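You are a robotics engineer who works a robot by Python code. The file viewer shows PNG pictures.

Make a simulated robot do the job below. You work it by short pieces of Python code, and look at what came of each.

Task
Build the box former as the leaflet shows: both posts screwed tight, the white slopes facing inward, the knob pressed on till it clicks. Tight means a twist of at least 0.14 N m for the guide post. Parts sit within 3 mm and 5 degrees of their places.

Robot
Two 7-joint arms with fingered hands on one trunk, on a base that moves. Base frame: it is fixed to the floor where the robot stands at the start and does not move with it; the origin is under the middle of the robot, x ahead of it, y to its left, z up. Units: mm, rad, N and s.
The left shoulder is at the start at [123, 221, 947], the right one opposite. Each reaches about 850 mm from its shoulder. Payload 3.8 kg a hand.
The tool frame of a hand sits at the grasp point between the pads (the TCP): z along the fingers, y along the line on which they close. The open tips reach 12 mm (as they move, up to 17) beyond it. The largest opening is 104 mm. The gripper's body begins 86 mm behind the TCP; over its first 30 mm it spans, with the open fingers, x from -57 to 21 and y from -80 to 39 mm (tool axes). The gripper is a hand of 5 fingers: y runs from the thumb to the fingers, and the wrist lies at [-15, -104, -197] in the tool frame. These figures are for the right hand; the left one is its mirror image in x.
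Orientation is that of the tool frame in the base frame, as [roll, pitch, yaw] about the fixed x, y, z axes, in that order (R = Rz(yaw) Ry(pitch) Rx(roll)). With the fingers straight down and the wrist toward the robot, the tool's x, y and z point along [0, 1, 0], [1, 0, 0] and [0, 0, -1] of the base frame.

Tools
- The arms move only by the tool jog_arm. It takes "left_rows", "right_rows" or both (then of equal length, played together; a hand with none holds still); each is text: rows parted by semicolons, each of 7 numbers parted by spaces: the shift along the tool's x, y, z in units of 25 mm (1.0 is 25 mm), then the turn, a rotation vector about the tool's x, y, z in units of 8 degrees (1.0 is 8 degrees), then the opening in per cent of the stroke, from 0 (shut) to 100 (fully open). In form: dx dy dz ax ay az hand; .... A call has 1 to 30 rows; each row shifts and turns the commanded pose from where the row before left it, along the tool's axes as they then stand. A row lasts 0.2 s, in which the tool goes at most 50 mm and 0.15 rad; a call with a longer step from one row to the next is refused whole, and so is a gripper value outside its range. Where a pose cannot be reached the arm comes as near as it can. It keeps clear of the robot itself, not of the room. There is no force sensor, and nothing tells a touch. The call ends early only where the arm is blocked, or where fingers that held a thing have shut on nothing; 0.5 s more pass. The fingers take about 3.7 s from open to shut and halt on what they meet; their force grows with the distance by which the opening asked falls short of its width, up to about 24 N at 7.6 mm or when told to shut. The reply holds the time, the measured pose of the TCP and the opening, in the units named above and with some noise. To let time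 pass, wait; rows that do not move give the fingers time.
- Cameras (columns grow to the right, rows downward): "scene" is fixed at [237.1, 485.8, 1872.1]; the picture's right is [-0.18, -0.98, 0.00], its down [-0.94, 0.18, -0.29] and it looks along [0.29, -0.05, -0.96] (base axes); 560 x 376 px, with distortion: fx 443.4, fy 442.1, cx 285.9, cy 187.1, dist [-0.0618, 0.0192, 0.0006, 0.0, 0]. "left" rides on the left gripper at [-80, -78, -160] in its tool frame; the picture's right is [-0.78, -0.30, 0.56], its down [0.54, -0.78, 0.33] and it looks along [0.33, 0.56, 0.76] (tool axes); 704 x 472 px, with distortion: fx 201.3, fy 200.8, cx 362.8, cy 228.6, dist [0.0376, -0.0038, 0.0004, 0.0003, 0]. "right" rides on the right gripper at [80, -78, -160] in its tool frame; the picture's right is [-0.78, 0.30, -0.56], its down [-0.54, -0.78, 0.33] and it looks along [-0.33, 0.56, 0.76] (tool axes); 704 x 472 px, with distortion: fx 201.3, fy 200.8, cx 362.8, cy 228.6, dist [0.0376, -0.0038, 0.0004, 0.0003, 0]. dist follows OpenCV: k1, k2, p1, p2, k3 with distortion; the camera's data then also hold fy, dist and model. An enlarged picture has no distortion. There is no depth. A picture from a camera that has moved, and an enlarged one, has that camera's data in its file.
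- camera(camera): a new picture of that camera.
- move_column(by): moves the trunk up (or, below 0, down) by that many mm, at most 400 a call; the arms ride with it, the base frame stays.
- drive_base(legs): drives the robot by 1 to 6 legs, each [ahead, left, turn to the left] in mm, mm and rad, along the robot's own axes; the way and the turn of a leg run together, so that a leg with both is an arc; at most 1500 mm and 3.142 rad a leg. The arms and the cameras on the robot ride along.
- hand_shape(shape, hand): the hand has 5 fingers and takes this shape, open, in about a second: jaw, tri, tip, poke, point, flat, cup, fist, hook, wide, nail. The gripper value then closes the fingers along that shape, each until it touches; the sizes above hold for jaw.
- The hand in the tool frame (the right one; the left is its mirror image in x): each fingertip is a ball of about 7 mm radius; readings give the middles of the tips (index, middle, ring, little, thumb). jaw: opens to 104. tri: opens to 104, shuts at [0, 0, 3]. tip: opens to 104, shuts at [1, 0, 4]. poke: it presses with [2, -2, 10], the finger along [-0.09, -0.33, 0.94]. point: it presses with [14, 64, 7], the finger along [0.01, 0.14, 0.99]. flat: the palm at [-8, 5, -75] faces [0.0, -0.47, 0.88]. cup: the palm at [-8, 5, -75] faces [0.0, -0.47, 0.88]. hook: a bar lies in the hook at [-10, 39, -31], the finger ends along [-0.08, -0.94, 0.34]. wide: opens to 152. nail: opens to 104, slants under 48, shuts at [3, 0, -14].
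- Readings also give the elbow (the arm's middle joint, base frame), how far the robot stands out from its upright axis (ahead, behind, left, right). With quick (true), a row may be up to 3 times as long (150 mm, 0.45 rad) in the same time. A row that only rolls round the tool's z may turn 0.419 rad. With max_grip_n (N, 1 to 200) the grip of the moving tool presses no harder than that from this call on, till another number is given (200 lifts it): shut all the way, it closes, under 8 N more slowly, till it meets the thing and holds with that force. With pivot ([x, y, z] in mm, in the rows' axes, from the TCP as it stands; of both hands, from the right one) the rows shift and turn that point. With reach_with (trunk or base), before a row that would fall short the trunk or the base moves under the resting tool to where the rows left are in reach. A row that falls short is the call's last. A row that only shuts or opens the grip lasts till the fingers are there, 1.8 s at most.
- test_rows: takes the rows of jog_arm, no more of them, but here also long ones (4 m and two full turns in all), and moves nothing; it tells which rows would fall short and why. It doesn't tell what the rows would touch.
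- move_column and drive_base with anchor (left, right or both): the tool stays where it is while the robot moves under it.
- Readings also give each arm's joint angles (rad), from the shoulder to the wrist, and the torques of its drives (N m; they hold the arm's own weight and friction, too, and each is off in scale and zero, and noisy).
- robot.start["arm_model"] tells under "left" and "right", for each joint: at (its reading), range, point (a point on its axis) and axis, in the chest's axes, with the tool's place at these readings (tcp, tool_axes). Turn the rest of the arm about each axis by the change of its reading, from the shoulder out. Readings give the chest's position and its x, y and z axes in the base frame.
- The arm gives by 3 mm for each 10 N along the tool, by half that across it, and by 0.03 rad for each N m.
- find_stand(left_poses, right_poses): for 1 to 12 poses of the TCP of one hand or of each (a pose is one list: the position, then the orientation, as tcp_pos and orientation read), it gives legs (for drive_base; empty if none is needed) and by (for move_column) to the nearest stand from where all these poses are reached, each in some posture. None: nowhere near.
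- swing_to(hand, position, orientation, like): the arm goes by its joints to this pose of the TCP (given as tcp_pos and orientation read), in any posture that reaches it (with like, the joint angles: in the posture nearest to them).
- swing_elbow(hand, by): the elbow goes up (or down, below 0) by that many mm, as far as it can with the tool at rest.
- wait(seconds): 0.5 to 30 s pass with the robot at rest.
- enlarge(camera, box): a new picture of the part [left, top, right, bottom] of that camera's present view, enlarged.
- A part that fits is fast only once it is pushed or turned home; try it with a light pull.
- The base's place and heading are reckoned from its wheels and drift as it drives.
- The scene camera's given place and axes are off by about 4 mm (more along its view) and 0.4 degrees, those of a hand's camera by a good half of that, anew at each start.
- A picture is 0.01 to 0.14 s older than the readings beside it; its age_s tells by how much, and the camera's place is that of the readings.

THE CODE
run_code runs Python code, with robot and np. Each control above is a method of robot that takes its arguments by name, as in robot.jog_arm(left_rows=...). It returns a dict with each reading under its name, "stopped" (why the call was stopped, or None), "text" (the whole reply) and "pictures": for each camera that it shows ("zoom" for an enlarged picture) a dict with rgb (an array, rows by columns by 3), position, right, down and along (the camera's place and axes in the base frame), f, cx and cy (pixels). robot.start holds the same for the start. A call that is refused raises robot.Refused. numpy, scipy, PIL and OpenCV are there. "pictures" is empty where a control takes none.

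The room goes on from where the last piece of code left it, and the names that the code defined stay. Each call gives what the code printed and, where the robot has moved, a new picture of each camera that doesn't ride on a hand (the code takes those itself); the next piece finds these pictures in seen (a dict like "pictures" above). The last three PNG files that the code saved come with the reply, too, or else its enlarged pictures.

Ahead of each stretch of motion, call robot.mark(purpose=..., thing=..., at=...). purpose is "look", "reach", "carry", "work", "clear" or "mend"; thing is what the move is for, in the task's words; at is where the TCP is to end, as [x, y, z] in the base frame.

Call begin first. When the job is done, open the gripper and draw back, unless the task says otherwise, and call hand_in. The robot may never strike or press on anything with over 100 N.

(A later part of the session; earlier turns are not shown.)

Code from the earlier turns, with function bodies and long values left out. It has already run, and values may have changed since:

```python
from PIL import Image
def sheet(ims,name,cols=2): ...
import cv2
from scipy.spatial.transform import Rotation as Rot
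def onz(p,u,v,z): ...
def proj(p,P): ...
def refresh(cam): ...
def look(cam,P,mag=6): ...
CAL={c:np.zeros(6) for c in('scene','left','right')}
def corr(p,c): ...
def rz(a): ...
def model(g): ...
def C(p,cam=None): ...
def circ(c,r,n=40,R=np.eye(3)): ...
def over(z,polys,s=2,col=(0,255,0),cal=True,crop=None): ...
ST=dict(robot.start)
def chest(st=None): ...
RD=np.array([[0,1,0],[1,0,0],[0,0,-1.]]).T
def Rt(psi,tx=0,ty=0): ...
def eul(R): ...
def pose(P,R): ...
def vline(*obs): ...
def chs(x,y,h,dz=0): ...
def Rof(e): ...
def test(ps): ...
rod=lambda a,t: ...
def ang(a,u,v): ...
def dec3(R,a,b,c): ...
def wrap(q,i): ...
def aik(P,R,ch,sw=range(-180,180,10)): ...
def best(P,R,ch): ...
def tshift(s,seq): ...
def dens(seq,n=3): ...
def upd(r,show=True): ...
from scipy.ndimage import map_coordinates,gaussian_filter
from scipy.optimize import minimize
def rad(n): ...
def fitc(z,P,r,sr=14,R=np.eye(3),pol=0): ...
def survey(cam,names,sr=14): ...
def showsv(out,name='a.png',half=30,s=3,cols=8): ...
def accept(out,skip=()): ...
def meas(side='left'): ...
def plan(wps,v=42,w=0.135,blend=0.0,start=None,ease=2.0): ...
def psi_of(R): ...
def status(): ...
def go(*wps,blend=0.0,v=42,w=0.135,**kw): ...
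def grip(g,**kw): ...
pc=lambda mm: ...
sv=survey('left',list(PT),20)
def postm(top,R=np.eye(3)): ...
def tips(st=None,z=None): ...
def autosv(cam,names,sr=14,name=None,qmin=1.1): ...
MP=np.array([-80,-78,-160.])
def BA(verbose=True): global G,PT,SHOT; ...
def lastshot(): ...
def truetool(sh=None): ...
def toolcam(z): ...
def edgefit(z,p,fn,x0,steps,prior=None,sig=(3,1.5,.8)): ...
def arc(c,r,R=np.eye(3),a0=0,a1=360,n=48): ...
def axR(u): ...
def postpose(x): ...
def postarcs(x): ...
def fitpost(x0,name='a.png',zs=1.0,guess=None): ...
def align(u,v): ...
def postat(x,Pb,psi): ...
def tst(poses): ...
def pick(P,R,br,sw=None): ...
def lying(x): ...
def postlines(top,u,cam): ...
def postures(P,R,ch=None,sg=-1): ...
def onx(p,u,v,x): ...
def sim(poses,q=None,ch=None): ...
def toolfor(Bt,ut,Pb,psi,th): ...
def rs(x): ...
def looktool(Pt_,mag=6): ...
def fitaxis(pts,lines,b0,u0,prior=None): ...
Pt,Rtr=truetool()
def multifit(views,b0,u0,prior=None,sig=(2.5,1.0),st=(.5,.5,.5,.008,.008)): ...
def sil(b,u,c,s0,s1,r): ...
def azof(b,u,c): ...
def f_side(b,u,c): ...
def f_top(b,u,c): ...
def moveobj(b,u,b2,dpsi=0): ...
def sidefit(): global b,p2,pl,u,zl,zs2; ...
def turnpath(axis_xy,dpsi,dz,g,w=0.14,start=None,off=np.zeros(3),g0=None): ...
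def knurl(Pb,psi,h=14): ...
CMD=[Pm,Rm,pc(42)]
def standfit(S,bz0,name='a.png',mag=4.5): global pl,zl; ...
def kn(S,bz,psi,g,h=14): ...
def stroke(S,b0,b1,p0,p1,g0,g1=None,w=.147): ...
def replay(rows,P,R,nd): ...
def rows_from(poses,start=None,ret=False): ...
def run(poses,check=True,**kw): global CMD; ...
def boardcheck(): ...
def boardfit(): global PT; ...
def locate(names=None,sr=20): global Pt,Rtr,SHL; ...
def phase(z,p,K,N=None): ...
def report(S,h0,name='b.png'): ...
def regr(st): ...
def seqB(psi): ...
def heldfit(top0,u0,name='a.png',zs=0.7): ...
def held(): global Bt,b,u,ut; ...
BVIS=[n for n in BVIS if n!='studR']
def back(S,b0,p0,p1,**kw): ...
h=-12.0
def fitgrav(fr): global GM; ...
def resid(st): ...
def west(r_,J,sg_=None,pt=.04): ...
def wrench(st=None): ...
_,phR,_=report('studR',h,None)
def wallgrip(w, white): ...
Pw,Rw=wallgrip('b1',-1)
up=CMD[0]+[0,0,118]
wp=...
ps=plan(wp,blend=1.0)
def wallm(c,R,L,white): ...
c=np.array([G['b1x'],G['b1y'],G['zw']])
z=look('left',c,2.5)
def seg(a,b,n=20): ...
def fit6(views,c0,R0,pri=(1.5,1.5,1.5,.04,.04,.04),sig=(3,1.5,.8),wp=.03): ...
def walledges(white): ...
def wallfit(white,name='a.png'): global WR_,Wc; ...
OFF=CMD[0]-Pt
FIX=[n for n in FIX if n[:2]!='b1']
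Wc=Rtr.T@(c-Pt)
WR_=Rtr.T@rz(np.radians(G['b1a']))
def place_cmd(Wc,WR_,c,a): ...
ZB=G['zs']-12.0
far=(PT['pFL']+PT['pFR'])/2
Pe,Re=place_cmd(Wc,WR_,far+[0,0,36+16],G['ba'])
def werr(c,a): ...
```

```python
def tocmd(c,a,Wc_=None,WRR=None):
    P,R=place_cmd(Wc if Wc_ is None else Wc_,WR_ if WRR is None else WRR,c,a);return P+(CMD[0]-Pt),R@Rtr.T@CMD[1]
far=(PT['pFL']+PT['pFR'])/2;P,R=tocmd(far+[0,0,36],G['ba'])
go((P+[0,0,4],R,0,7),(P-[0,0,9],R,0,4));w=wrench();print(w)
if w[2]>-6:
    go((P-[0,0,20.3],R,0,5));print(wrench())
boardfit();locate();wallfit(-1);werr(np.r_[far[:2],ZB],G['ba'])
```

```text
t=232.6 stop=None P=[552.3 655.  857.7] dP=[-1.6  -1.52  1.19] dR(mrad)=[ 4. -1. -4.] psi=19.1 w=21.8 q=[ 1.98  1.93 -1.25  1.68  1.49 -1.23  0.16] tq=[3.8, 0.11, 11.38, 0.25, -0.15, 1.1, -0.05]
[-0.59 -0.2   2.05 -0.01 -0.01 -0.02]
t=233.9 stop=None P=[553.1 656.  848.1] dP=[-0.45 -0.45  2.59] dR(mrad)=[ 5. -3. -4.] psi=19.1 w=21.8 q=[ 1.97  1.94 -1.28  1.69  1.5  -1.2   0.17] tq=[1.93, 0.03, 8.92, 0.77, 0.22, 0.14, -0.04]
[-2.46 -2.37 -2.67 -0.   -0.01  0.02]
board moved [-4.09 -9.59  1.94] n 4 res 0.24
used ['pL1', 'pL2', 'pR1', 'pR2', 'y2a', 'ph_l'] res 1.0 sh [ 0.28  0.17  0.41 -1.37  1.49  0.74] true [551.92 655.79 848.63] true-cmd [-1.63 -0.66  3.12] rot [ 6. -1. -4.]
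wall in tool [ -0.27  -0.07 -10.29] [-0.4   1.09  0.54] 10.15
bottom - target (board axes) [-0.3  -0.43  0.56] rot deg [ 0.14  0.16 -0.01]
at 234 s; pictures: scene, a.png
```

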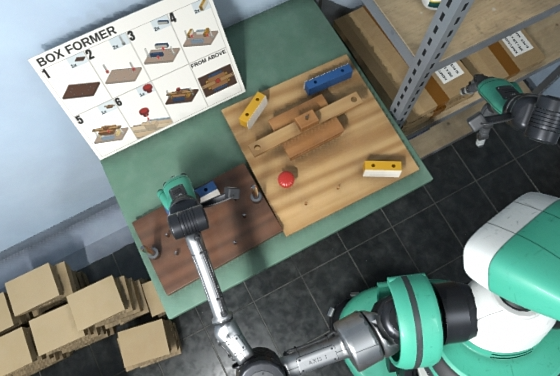

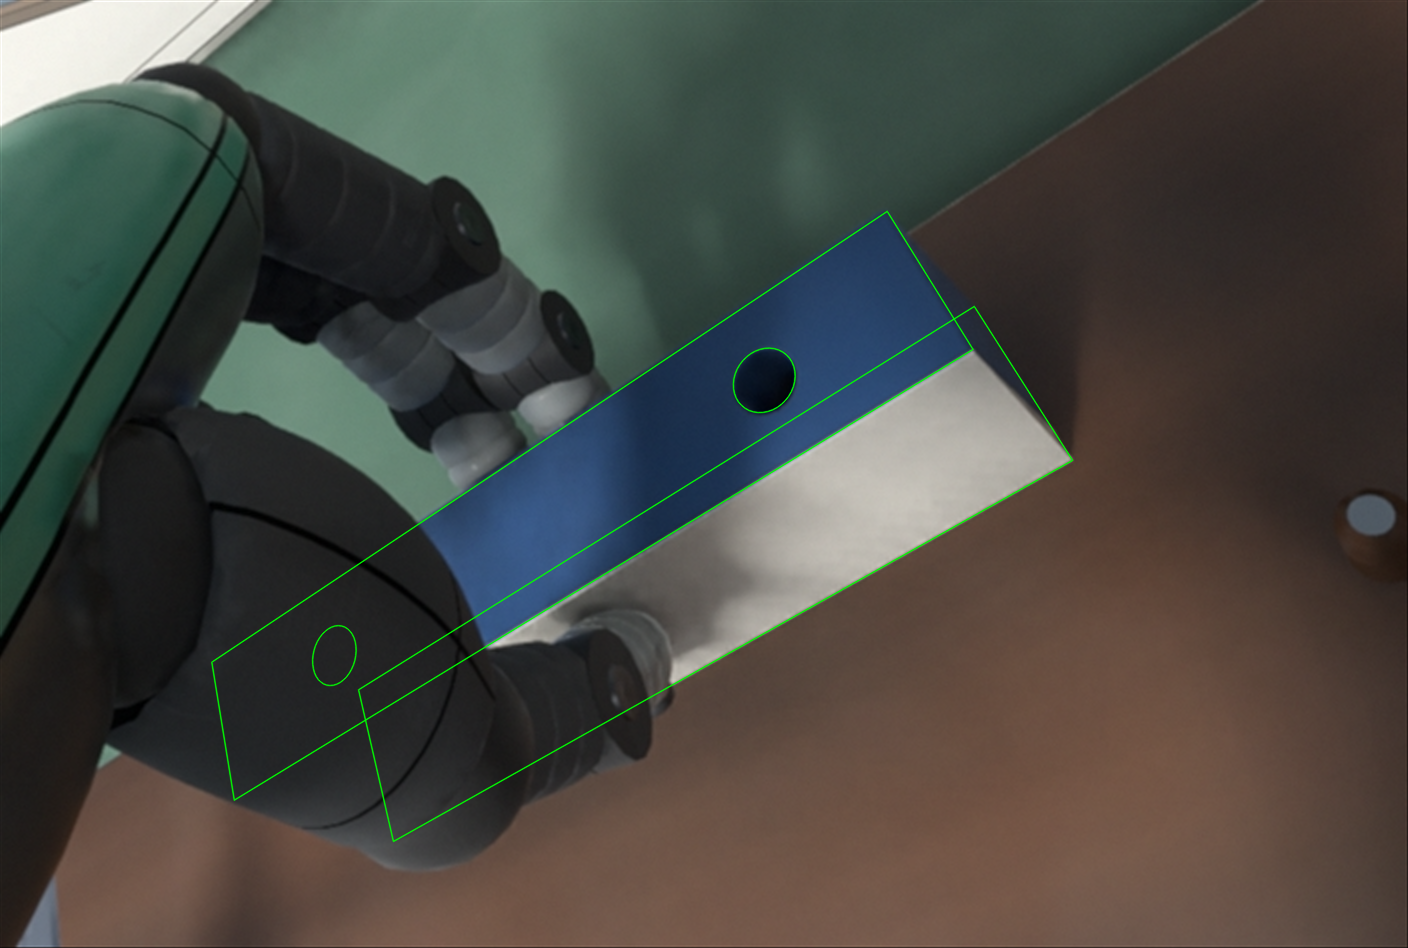

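```python
robot.mark(purpose='clear',thing='blue wall',at=[float(a) for a in CMD[0]+[0,0,60]])
run([(CMD[0]+[0,0,1.5],CMD[1],pc(37))],check=False)
FIX=[n for n in FIX if n not in('pFL','pFR')];BVIS=[n for n in BVIS if n not in('pFL','pFR')]
def wallgrip(w,white,th=0):
    a=G[w+'a'];R=Rt(a,0,th);c=np.array([G[w+'x'],G[w+'y'],G['zw']-13]);return c+R[:,1]*white*1.3-R@[0,-.7,3.5],R
Pw,Rw=wallgrip('b2',1,-12)
robot.mark(purpose='reach',thing='blue wall',at=[float(a) for a in Pw])
ps=plan([(CMD[0]+[0,0,45],CMD[1],pc(37),25),([640,540,935],Rt(17,0,-8),pc(37)),([790,300,935],Rw,pc(37)),(Pw+[2,1,55],Rw,pc(37)),(Pw+[2,1,32],Rw,pc(37),16)],blend=1.0)
near=(PT['pNL']+PT['pNR'])/2
print(tst(ps+plan([(Pw,Rw,0),(Pw+[-20,20,125],Rw,0),(np.r_[near[:2],965],Rt(G['ba'],0,-12),0),(np.r_[near[:2],848],Rt(G['ba'],0,-12),0)],v=80,w=.4,start=ps[-1],ease=.1)))
run(ps);locate()
c=np.array([G['b2x'],G['b2y'],G['zw']]);z=look('left',c,2.5)
Image.fromarray(over(corr(z,CAL['left']+SHL),wallm(c,rz(np.radians(G['b2a'])),130,1),cal=False)).save('a.png')
boardfit();far=(PT['pFL']+PT['pFR'])/2;z=look('scene',far);Image.fromarray(over(z,wallm(np.r_[far[:2],ZB+36],rz(np.radians(G['ba'])),130,-1))).save('b.png')
```

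```text
t=234.5 stop=None P=[553.2 655.9 847.7] dP=[-0.33 -0.53  0.69] dR(mrad)=[ 3.  1. -4.] psi=19.1 w=25.3 q=[ 1.97  1.94 -1.28  1.69  1.5  -1.2   0.16] tq=[3.27, 0.37, 10.61, 0.3, -0.12, 0.89, -0.03]
ok
t=238.7 stop=None P=[822.9 262.6 867.4] dP=[-1.32 -2.29 -0.  ] dR(mrad)=[ 5. -0. -2.] psi=15.2 w=38.0 q=[ 1.97  0.81 -1.2   1.36  1.11 -1.35  0.91] tq=[20.05, 0.44, 10.28, 1.14, -0.57, 0.83, -0.07]
used ['b2b', 'ph_r'] res 2.4 sh [-0.55  0.34 -1.44 -0.2   0.23  0.91] true [820.94 263.34 867.89] true-cmd [-3.28 -1.55  0.49] rot [ 5. -1. -3.]
board moved [-4.01 -9.61  1.93] n 6 res 0.13
at 239 s; pictures: scene, a.png, b.png
```

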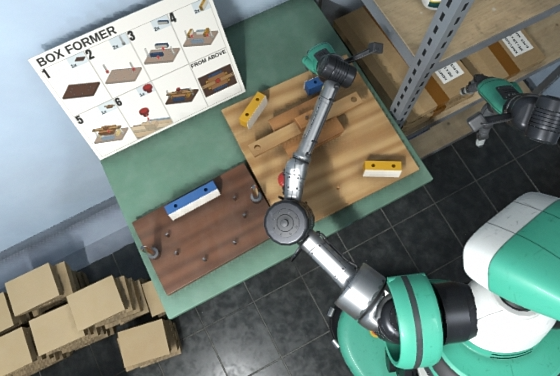

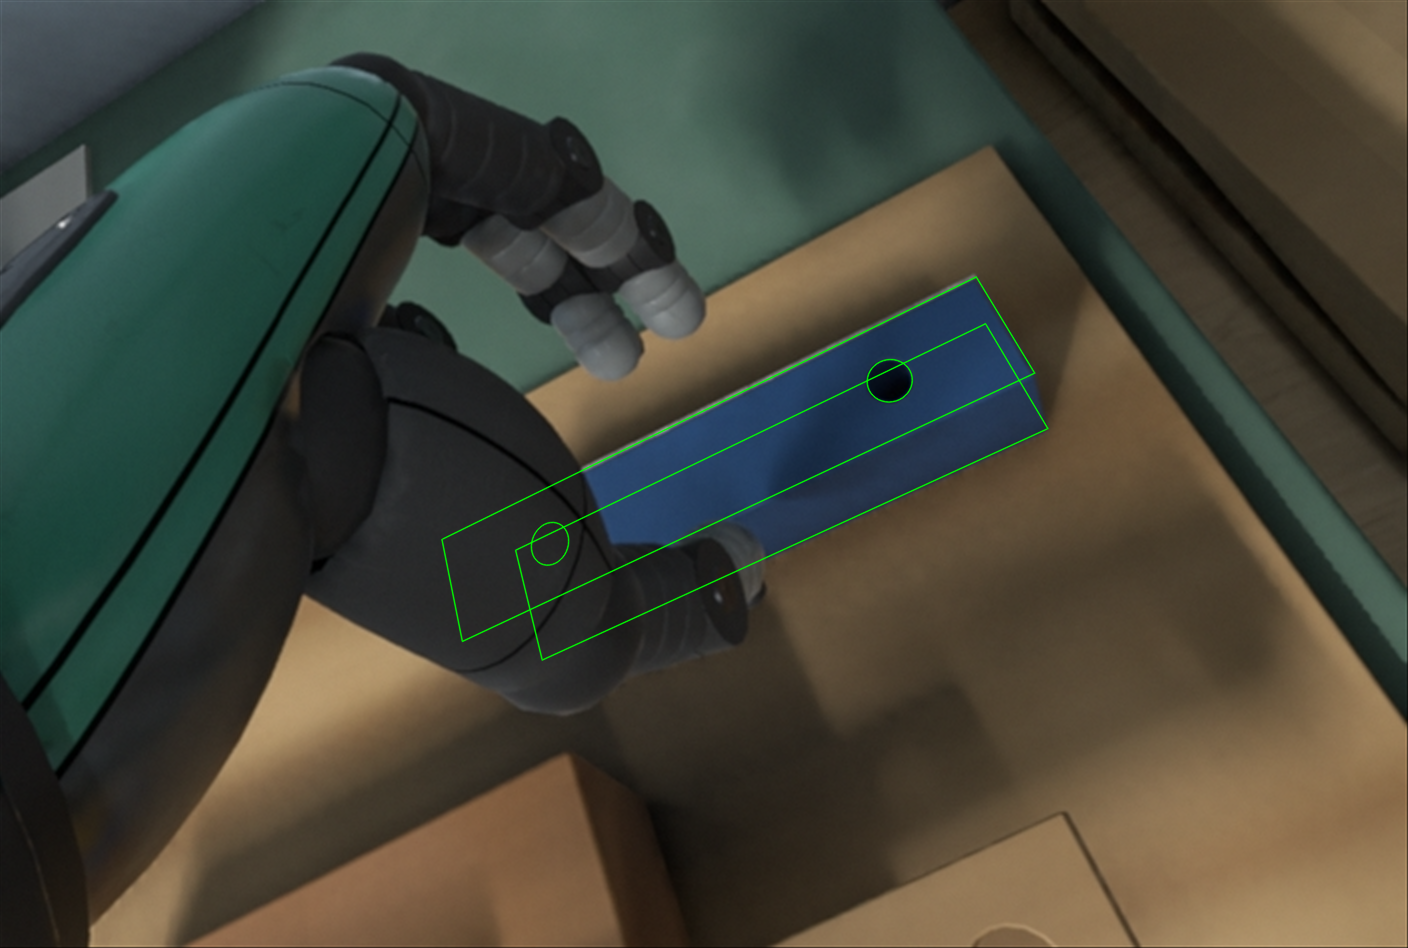

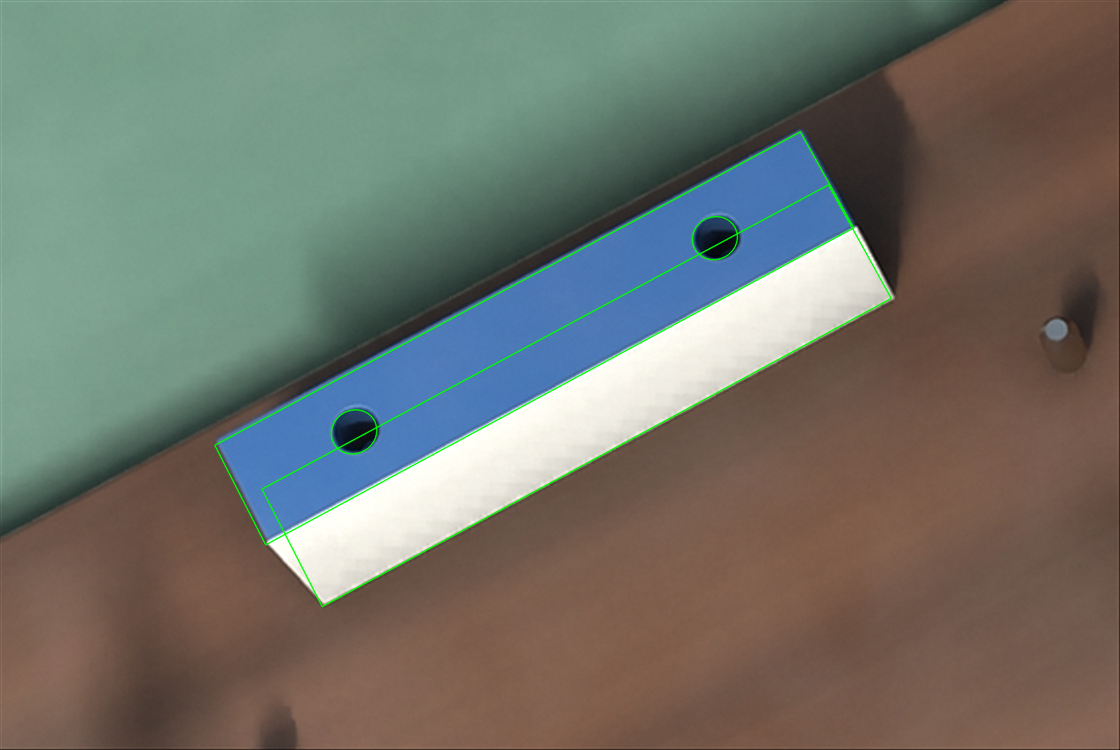

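```python
model0=model;EXTRA={}
def model(g):
    P=model0(g)
    for n,l in EXTRA.items(): P[n]=np.array([g['bx'],g['by'],0])+rz(np.radians(g['ba']))@l
    return P
def addholes(pairs):
    global PT
    refresh('scene');Rb=rz(np.radians(G['ba']));o=np.array([G['bx'],G['by'],0])
    for n,pin in pairs:
        P=np.r_[PT[pin][:2],ZB+36];z=look('scene',P);uv,s,q,_,_=fitc(z,P,4.5,8,pol=-1);X=onz(C(z),*uv,ZB+36);print(n,'off pin',Rb.T@(X-P),round(q,2))
        if q>1.5: EXTRA[n]=Rb.T@(X-o);FIX.append(n);BVIS.append(n)
    PT=model(G)
addholes([('bFL','pFL'),('bFR','pFR')])
OFF=CMD[0]-Pt
go((Pw+OFF+[0,0,20],Rw,pc(36),8),(Pw+OFF,Rw,pc(33),12))
grip(0,max_grip_n=14);print(ST['left_fingertips'])
FIX=[n for n in FIX if n[:2]!='b2'];locate()
Wc=Rtr.T@(c-Pt);WR_=Rtr.T@rz(np.radians(G['b2a']));print(Wc);wallfit(1,'b.png')
near=(PT['pNL']+PT['pNR'])/2;Pe,Re=place_cmd(Wc,WR_,near+[0,0,36+16],G['ba'])
robot.mark(purpose='carry',thing='blue wall',at=[float(a) for a in Pe-[0,0,35]])
go((CMD[0]+[0,0,35],CMD[1],0,16),([800,285,962],Re,0),([530,520,972],Re,0),(np.r_[Pe[:2],962],Re,0),(Pe+[2,1,0],Re,0,22),blend=1.0);print(ST['left_fingertips'])
boardfit();locate();wallfit(1);near=(PT['pNL']+PT['pNR'])/2;werr(near,G['ba'])
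```

```text
bFL off pin [ 0.1  -0.46  0.  ] 3.24
bFR off pin [-0.08 -0.35  0.  ] 3.2
t=240.4 stop=None P=[822.4 264.5 835.2] dP=[-2.7  -0.94  0.06] dR(mrad)=[ 5. -0. -2.] psi=15.2 w=35.3 q=[ 1.91  0.83 -1.21  1.39  1.08 -1.29  0.93] tq=[19.69, 0.66, 10.4, 1.25, -0.66, 0.79, -0.04]
t=242.0 stop=None P=[822.5 264.6 835.4] dP=[-2.6  -0.84  0.26] dR(mrad)=[ 5. -1. -2.] psi=15.2 w=21.7 q=[ 1.91  0.83 -1.21  1.39  1.08 -1.29  0.93] tq=[20.19, 0.41, 10.32, 1.11, -0.58, 0.69, -0.03]
[[-9.7, 16.3, 3.9], [8.5, 16.5, 4.1], [24.5, -7.1, -60.3], [36.3, -7.0, -66.2], [0.2, -18.7, 3.2]]
used ['ph_r'] res 1.2 sh [-0.05  0.7  -0.5  -0.7   0.08  0.18] true [822.38 264.21 835.57] true-cmd [-2.73 -1.23  0.43] rot [ 5. -1. -5.]
[-2.67 -2.37 -9.06]
wall in tool [-2.96 -2.88 -9.87] [11.62  0.08  0.98] 8.4
t=246.8 stop=None P=[422.2 611.1 883.8] dP=[-1.12 -0.17  0.68] dR(mrad)=[ 1. -2. -2.] psi=18.5 w=21.6 q=[ 2.28  2.29 -1.27  1.93  1.73 -1.47  0.1 ] tq=[-1.59, -3.07, 9.74, 0.53, 0.14, 1.05, -0.05]
[[-9.7, 16.3, 3.9], [9.4, 16.7, 3.9], [24.8, -3.9, -65.4], [37.6, -5.5, -71.3], [0.2, -18.7, 3.2]]
board moved [-4.02 -9.56  1.89] n 5 res 0.31
used ['pR1', 'pR2', 'y2a', 'y2b', 'ph_l', 'bFR'] res 0.8 sh [-0.13 -0.04 -0.14  1.16 -0.42 -0.06] true [421.34 610.87 884.81] true-cmd [-1.98 -0.39  1.69] rot [ 0.  0. -5.]
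wall in tool [-2.56 -2.56 -9.92] [10.52  1.16  0.4 ] 8.5
bottom - target (board axes) [ 0.03  0.17 17.9 ] rot deg [-1.07  1.02 -0.93]
at 247 s; pictures: scene, b.png, a.png
```

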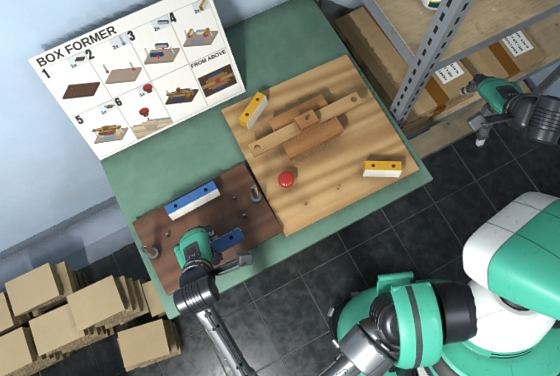

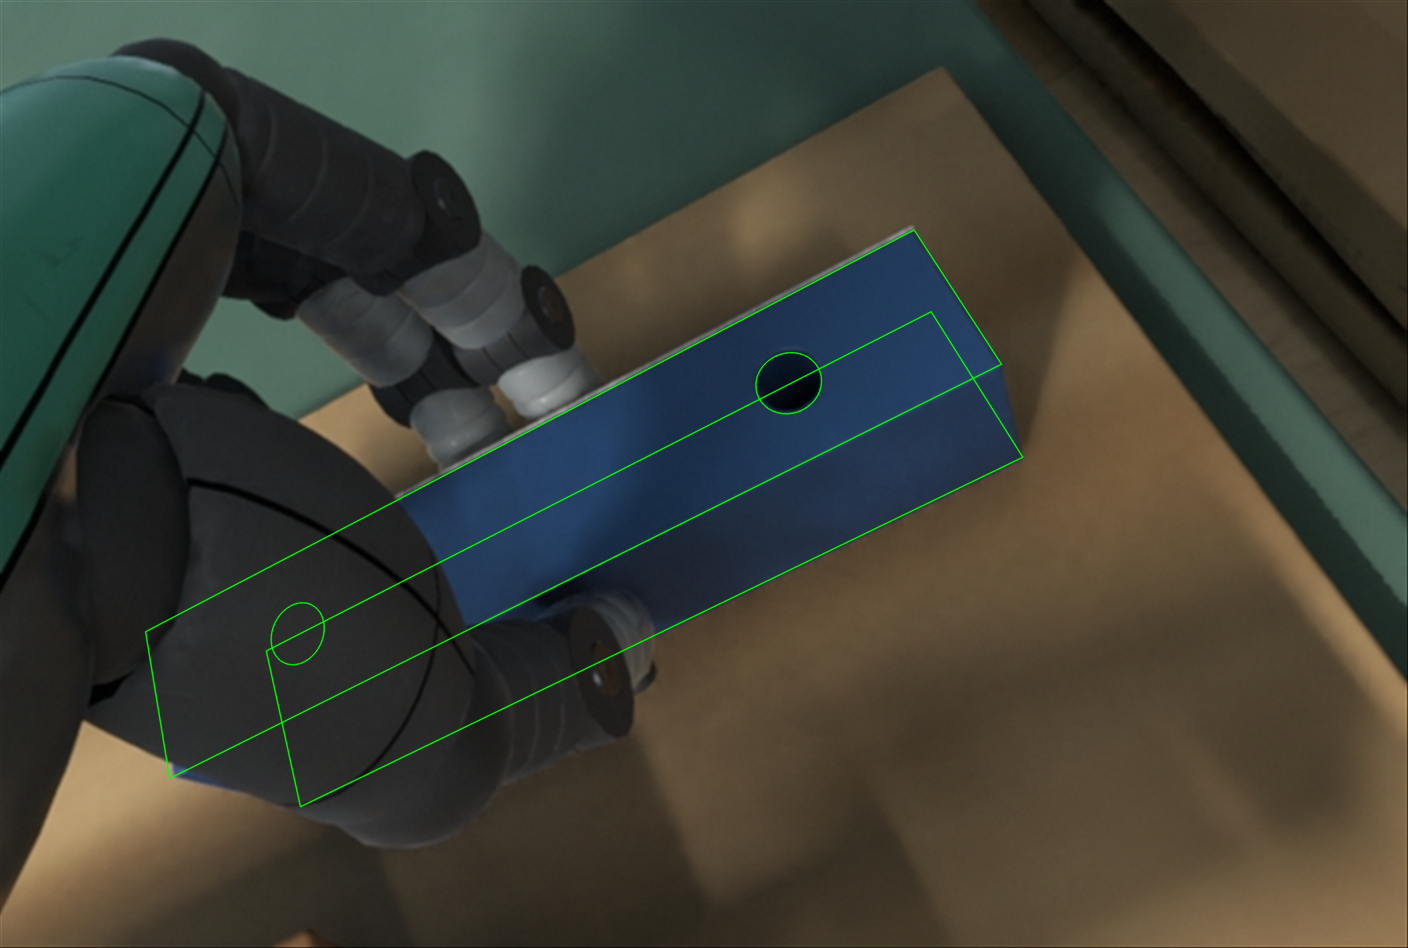

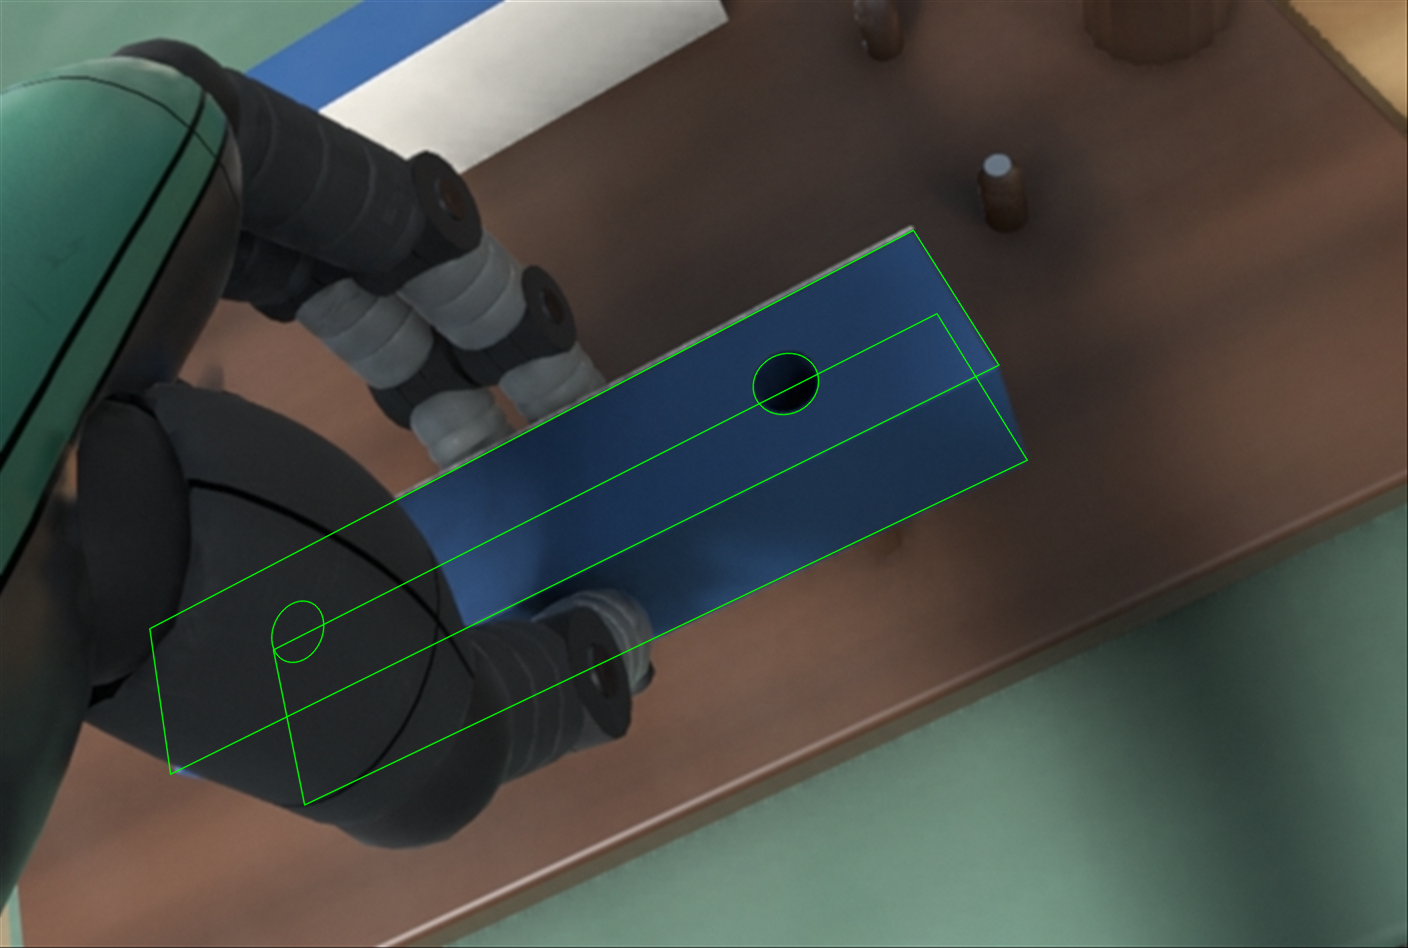

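```python
WR_=RD.T@Rot.from_rotvec(np.radians([11.3,.55,.55])).as_matrix();Wc=np.array([-2.7,-2.6,-9.8]);werr(near,G['ba'])
cw=Pt+Rtr@Wc;Rw_=Rtr@WR_;refresh('scene');z=look('scene',cw);H=cw+Rw_@[0,-40,0];uv,s,q,_,d=fitc(z,H,4.5,8,pol=-1);print('scene hole px off',d,q)
Image.fromarray(over(z,wallm(cw,Rw_,130,1))).save('b.png')
assert np.abs(d).max()<3
P,R=tocmd(near+[0,0,36],G['ba'])
go((P+[0,0,4],R,0,7),(P-[0,0,9],R,0,4));w=wrench();print(w)
if w[2]>-6:
    go((P-[0,0,20.3],R,0,5));print(wrench())
boardfit();locate();werr(np.r_[near[:2],ZB],G['ba']);wallfit(1);werr(np.r_[near[:2],ZB],G['ba'])
```

```text
bottom - target (board axes) [ 0.37  0.49 17.8 ] rot deg [-0.29  0.43 -0.72]
scene hole px off [-0.56 -1.48] 2.4978224337928285
t=248.6 stop=None P=[421.6 608.8 857.1] dP=[-1.25 -1.42  0.85] dR(mrad)=[ 3.  2. -5.] psi=19.1 w=21.6 q=[ 2.29  2.35 -1.34  1.98  1.7  -1.39  0.1 ] tq=[-1.93, -2.95, 10.07, 0.82, 0.29, 1.0, -0.06]
[-1.36 -0.41  2.27  0.   -0.02 -0.03]
t=249.9 stop=None P=[421.  609.5 848.3] dP=[-1.86 -1.03  3.33] dR(mrad)=[ 3. -3. -5.] psi=19.1 w=21.8 q=[ 2.29  2.36 -1.37  1.99  1.7  -1.36  0.08] tq=[-3.63, -2.64, 7.29, 0.61, -0.2, 0.35, -0.12]
[-0.78  0.15 -4.92  0.   -0.01  0.05]
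board moved [-4.09 -9.59  1.95] n 6 res 0.4
used ['pR1', 'pR2', 'y2a', 'y2b', 'ph_l', 'bFL', 'bFR'] res 1.9 sh [ 1.07  1.16 -0.57 -1.42  0.58  0.6 ] true [420.59 610.28 848.54] true-cmd [-2.28 -0.25  3.57] rot [ 5.  1. -5.]
bottom - target (board axes) [-0.32  0.4   0.3 ] rot deg [ 0.25 -0.04 -0.07]
wall in tool [-2.74 -2.72 -9.96] [11.    0.58  0.31] 8.41
bottom - target (board axes) [-0.44  0.2   0.46] rot deg [-0.04 -0.03 -0.32]
at 250 s; pictures: scene, b.png, a.png
```

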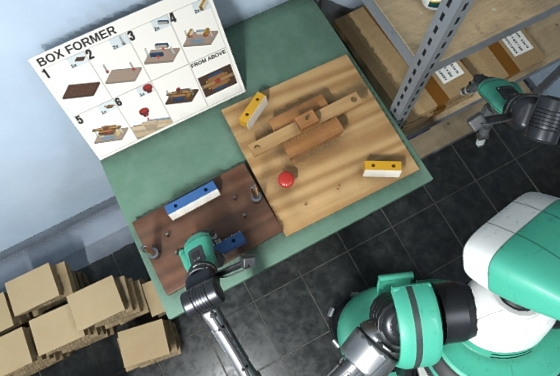

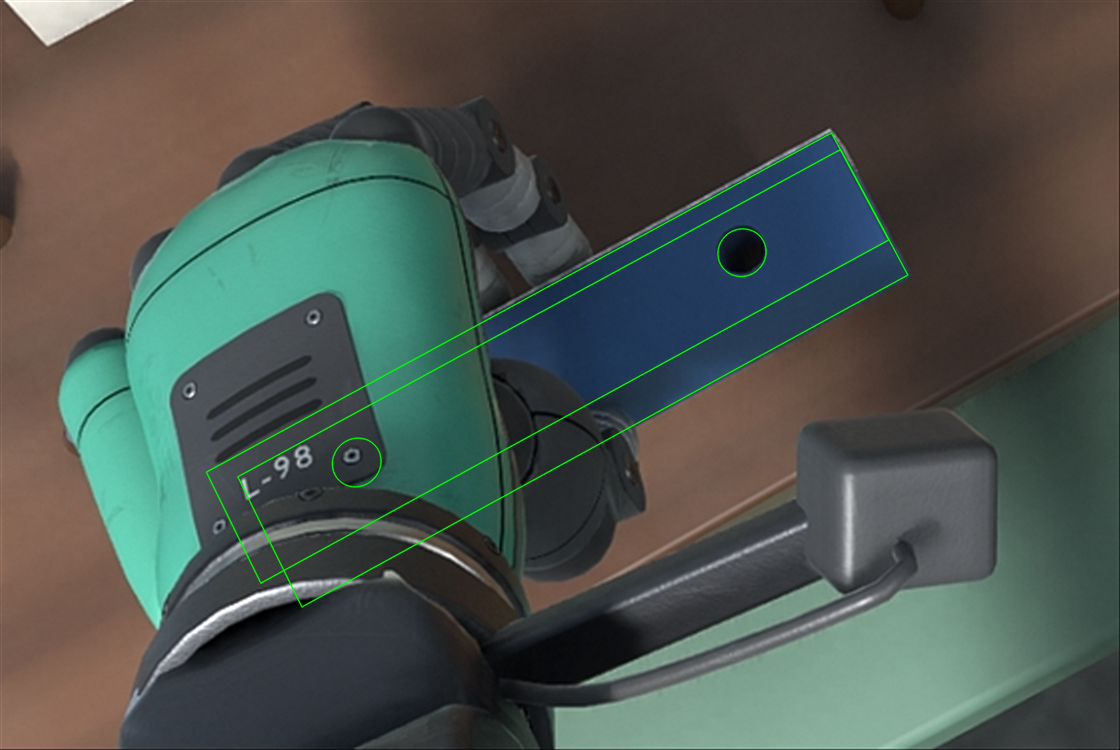

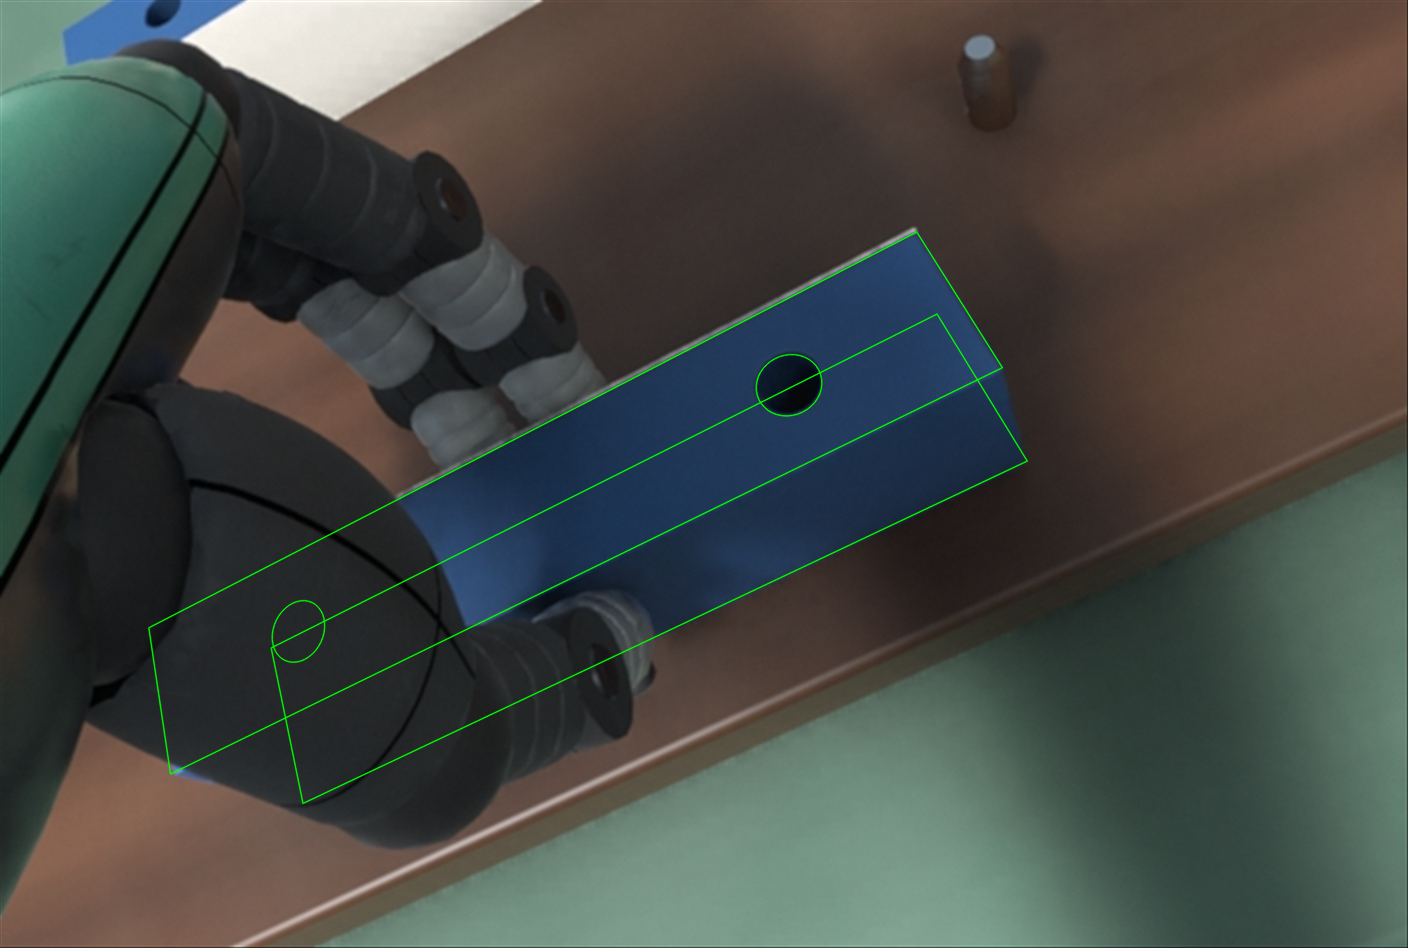

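```python
def ygrip(w,psi,th):
    a=G[w+'a'];R=Rt(psi,0,th);c=np.array([G[w+'x'],G[w+'y'],G['zw']-14])+rz(np.radians(a))@[-1.0,0,0];return c-R@[0,-.6,3.0],R
Pw,Rw=ygrip('y2',G['y2a']-90,23)
yl=(PT['pL1']+PT['pL2'])/2;yr=(PT['pR1']+PT['pR2'])/2
ps=plan([(CMD[0]+[0,0,45],CMD[1],pc(42),25),([500,590,950],Rt(8,0,-4),pc(65)),([735,485,935],Rw,100),(Pw+[2,1,55],Rw,100),(Pw+[2,1,36],Rw,100,16)],blend=1.0,start=[CMD[0],CMD[1],pc(36)])
t=tst(ps+plan([(Pw,Rw,0),(Pw+[-20,20,110],Rw,0),(np.r_[yl[:2],945],Rt(G['ba'],0,23),0),(np.r_[yl[:2],848],Rt(G['ba'],0,23),0)],v=80,w=.4,start=ps[-1],ease=.1));print(t);assert t=='ok'
robot.mark(purpose='clear',thing='blue wall',at=[float(a) for a in CMD[0]+[0,0,45]])
grip(pc(36))
FIX=[n for n in FIX if n not in('pNL','pNR')];BVIS=[n for n in BVIS if n not in('pNL','pNR')]
robot.mark(purpose='reach',thing='yellow wall',at=[float(a) for a in Pw])
run(ps);print(ST['left_fingertips']);boardfit();addholes([('bNL','pNL'),('bNR','pNR')]);locate()
c=np.array([G['y2x'],G['y2y'],G['zw']]);z=look('left',c,2.2)
Image.fromarray(over(corr(z,CAL['left']+SHL),wallm(c,rz(np.radians(G['y2a'])),90,-1),cal=False)).save('a.png')
```

```text
ok
t=251.4 stop=None P=[420.7 610.1 845.6] dP=[-2.16 -0.43  0.63] dR(mrad)=[ 0.  0. -6.] psi=19.0 w=37.3 q=[ 2.29  2.36 -1.37  1.99  1.7  -1.36  0.08] tq=[-2.72, -3.54, 10.02, 0.52, 0.15, 0.85, -0.04]
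t=255.0 stop=None P=[767.5 471.7 870.1] dP=[-1.81 -1.86  0.54] dR(mrad)=[ 4.  1. -3.] psi=-41.6 w=96.8 q=[ 2.    1.25 -1.25  1.37  1.55 -1.16 -0.68] tq=[14.69, -0.17, 10.64, 0.61, 0.12, 1.05, -0.05]
[[-9.1, 57.4, 3.3], [8.0, 58.5, 3.6], [24.2, -7.6, -55.2], [35.7, -8.9, -62.4], [0.2, -59.8, 1.5]]
board moved [-4.04 -9.61  1.93] n 5 res 0.24
bNL off pin [0.07 0.19 0.  ] 3.27
bNR off pin [-0.23  0.27  0.  ] 3.06
used ['y2a', 'y2b', 'ph_l'] res 0.7 sh [-0.44  0.37 -0.07 -0.36 -0.37  0.39] true [767.08 472.15 870.05] true-cmd [-2.24 -1.4   0.5 ] rot [ 5.  0. -3.]
at 258 s; pictures: scene, a.png
```

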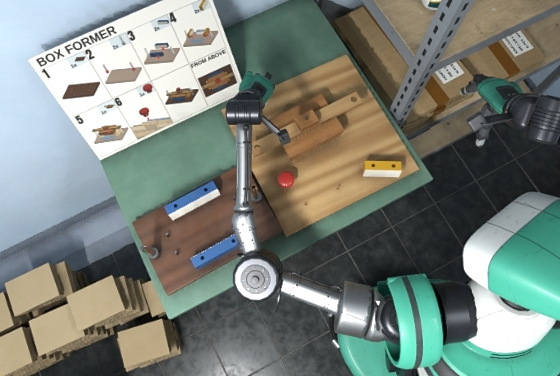

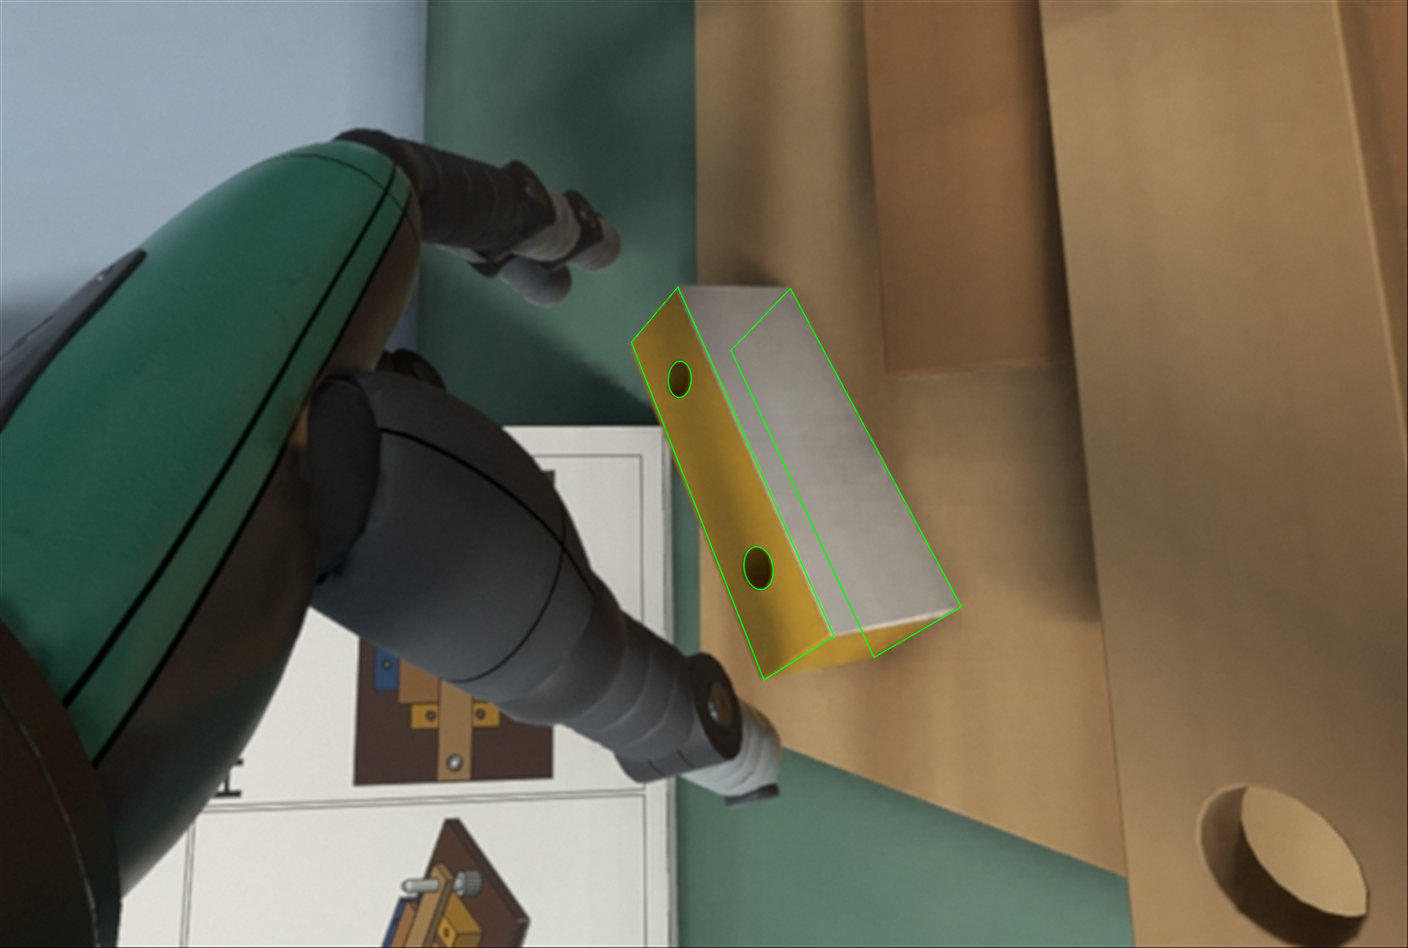

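```python
p=toolcam(z);print('thumb IP',onx(p,718/2,703/2,-9.5),'index DIP',onx(p,592/2,215/2,-17.5),'PIP',onx(p,530/2,190/2,-18.5))
p=toolcam(sv[21][3]);print('thumb IP at 40',onx(p,644/2,782/2,-9.5))
z1=looktool([0,-45,-10],5);z2=looktool([0,50,-10],6)
def toolt():
    out=[]
    for t in [ST['left_fingertips'][i] for i in(0,1,4)]:
        X=np.array(t);d=X-MP;d/=np.linalg.norm(d);out.append(circ(X,7,R=axR(d)))
    return out
cT=Rw.T@(c-Pw);RT_=Rw.T@rz(np.radians(G['y2a']))
sheet([over(toolcam(zz),toolt()+wallm(cT,RT_,90,-1),cal=False)[:,300:1100] for zz in(z1,z2)],'a.png')
```

```text
thumb IP [ -9.5  -54.74 -20.  ] index DIP [-17.5   52.05 -13.21] PIP [-18.5   42.69 -40.85]
thumb IP at 40 [ -9.5  -38.42 -18.44]
at 260 s; pictures: a.png
```

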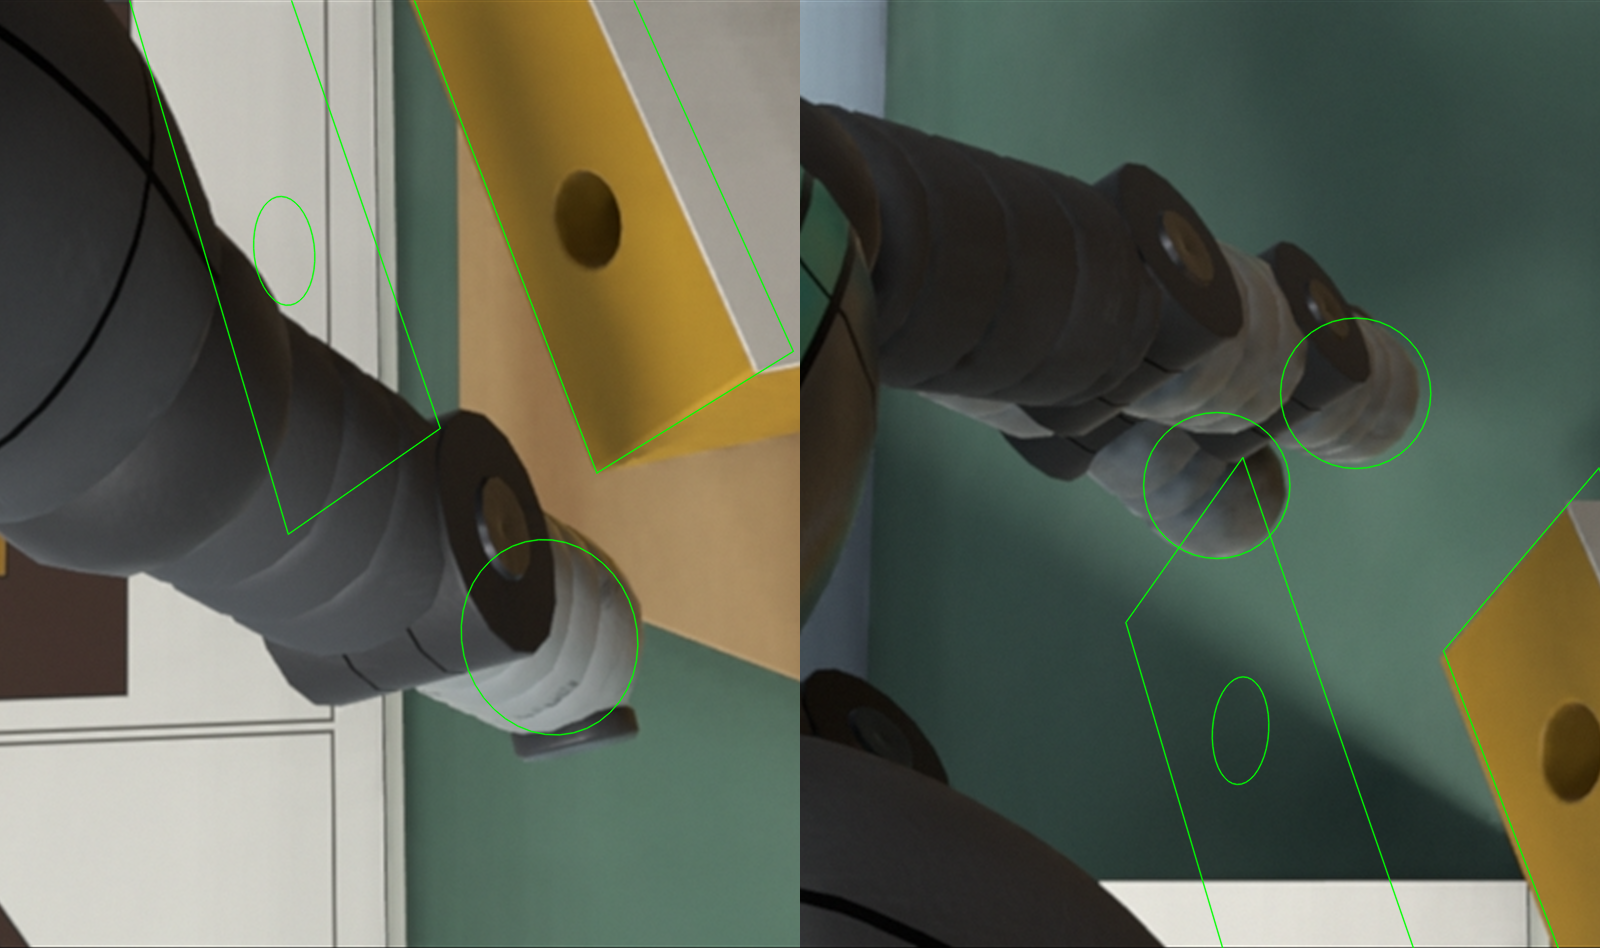

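```python
Pw=Pw+[0,0,2];locate();OFF=CMD[0]-Pt
go((Pw+OFF+[0,0,20],Rw,100,8),(Pw+OFF,Rw,100,10))
grip(0,max_grip_n=14);print(ST['left_fingertips'])
FIX=[n for n in FIX if n[:2]!='y2'];locate()
def yedges(view):
    # frame: -x white ; view 'w': camera sees the white face and the +y end ; 'b': the plain face and the -y end
    if view=='w':
        return [(*seg((-12,-43,0),(-12,38,0)),1),(*seg((-17,-43,-36),(-17,43,-36)),1.2),(*seg((11.5,-40,0),(11.5,-10,0)),.6),(*seg((-12.6,-45,-4),(-17,-45,-36)),.6),(*seg((-15,45,-22),(-17,45,-36)),.4),(*arc([0,-25,0],4.5),1.2)]
    return [(*seg((11.5,-38,0),(11.5,43,0)),1),(*seg((11.5,-43,-36),(11.5,43,-36)),1.2),(*seg((-12.3,5,0),(-12.3,40,0)),.6),(*seg((11.5,45,-4),(11.5,45,-36)),.6),(*seg((11.5,-45,-22),(11.5,-45,-36)),.4),(*arc([0,25,0],4.5),1.2)]
def yfit(view,name='a.png'):
    global Wc,WR_
    z=looktool(Wc+WR_@[0,0,-15],3.2);p=toolcam(z);R0_=WR_
    Wc,WR_,q=fit6([(z,p,yedges(view))],Wc,WR_,sig=(5,2.5,1));print('wall in tool',Wc,'change',np.degrees(Rot.from_matrix(R0_.T@WR_).as_rotvec()),round(q,2))
    if name:Image.fromarray(over(p,wallm(Wc,WR_,90,-1),cal=False)).save(name)
Wc=Rtr.T@(c-Pt);WR_=Rtr.T@rz(np.radians(G['y2a']));print(Wc);yfit('w','b.png')
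yl=(PT['pL1']+PT['pL2'])/2;Pe,Re=place_cmd(Wc,WR_,yl+[0,0,36+16],G['ba']+90)
robot.mark(purpose='carry',thing='yellow wall',at=[float(a) for a in Pe-[0,0,35]])
go((CMD[0]+[0,0,14],CMD[1],0),v=6);print(ST['left_fingertips']);yfit('w')
```

```text
used ['y2a', 'y2b', 'ph_l'] res 0.7 sh [-0.4   0.4   0.14 -0.39 -0.23  0.46] true [767.31 472.19 869.88] true-cmd [-2.   -1.37  0.32] rot [ 5.  0. -3.]
t=264.6 stop=None P=[768.2 472.4 836. ] dP=[-1.03 -1.07  0.71] dR(mrad)=[ 3. -1. -3.] psi=-41.5 w=96.8 q=[ 1.93  1.28 -1.26  1.41  1.55 -1.08 -0.67] tq=[14.38, 0.42, 10.66, 0.85, -0.01, 1.04, 0.01]
t=266.2 stop=None P=[768.4 472.2 836.1] dP=[-0.83 -1.27  0.81] dR(mrad)=[ 3. -1. -3.] psi=-41.5 w=87.4 q=[ 1.93  1.28 -1.26  1.41  1.55 -1.08 -0.67] tq=[14.52, 0.78, 10.97, 0.76, 0.08, 0.93, -0.02]
[[-9.2, 51.1, 3.4], [8.5, 50.9, 4.4], [25.4, -6.9, -59.1], [36.2, -6.4, -66.3], [0.8, -48.5, 3.6]]
used ['ph_l'] res 2.1 sh [-0.1   1.24 -0.65 -0.66  0.11  0.29] true [767.27 472.56 836.07] true-cmd [-1.96 -0.9   0.79] rot [ 5. -1. -3.]
[ 5.34 -0.52 -7.39]
wall in tool [ 5.84  0.01 -7.68] change [-0.51  0.52  0.07] 6.88
t=267.7 stop=None P=[765.6 471.8 851. ] dP=[-3.62 -1.66  1.6 ] dR(mrad)=[ 3. -1. -3.] psi=-41.5 w=88.0 q=[ 1.95  1.27 -1.24  1.4   1.55 -1.11 -0.67] tq=[15.5, 0.54, 11.28, 0.79, 0.08, 0.98, -0.04]
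[[-9.5, 51.8, 3.7], [8.5, 50.9, 4.4], [24.5, -5.2, -65.2], [37.0, -5.4, -70.8], [0.8, -48.5, 3.6]]
wall in tool [ 5.82 -0.09 -7.83] change [0.36 0.   0.28] 7.88
at 268 s; pictures: scene, b.png, a.png
```

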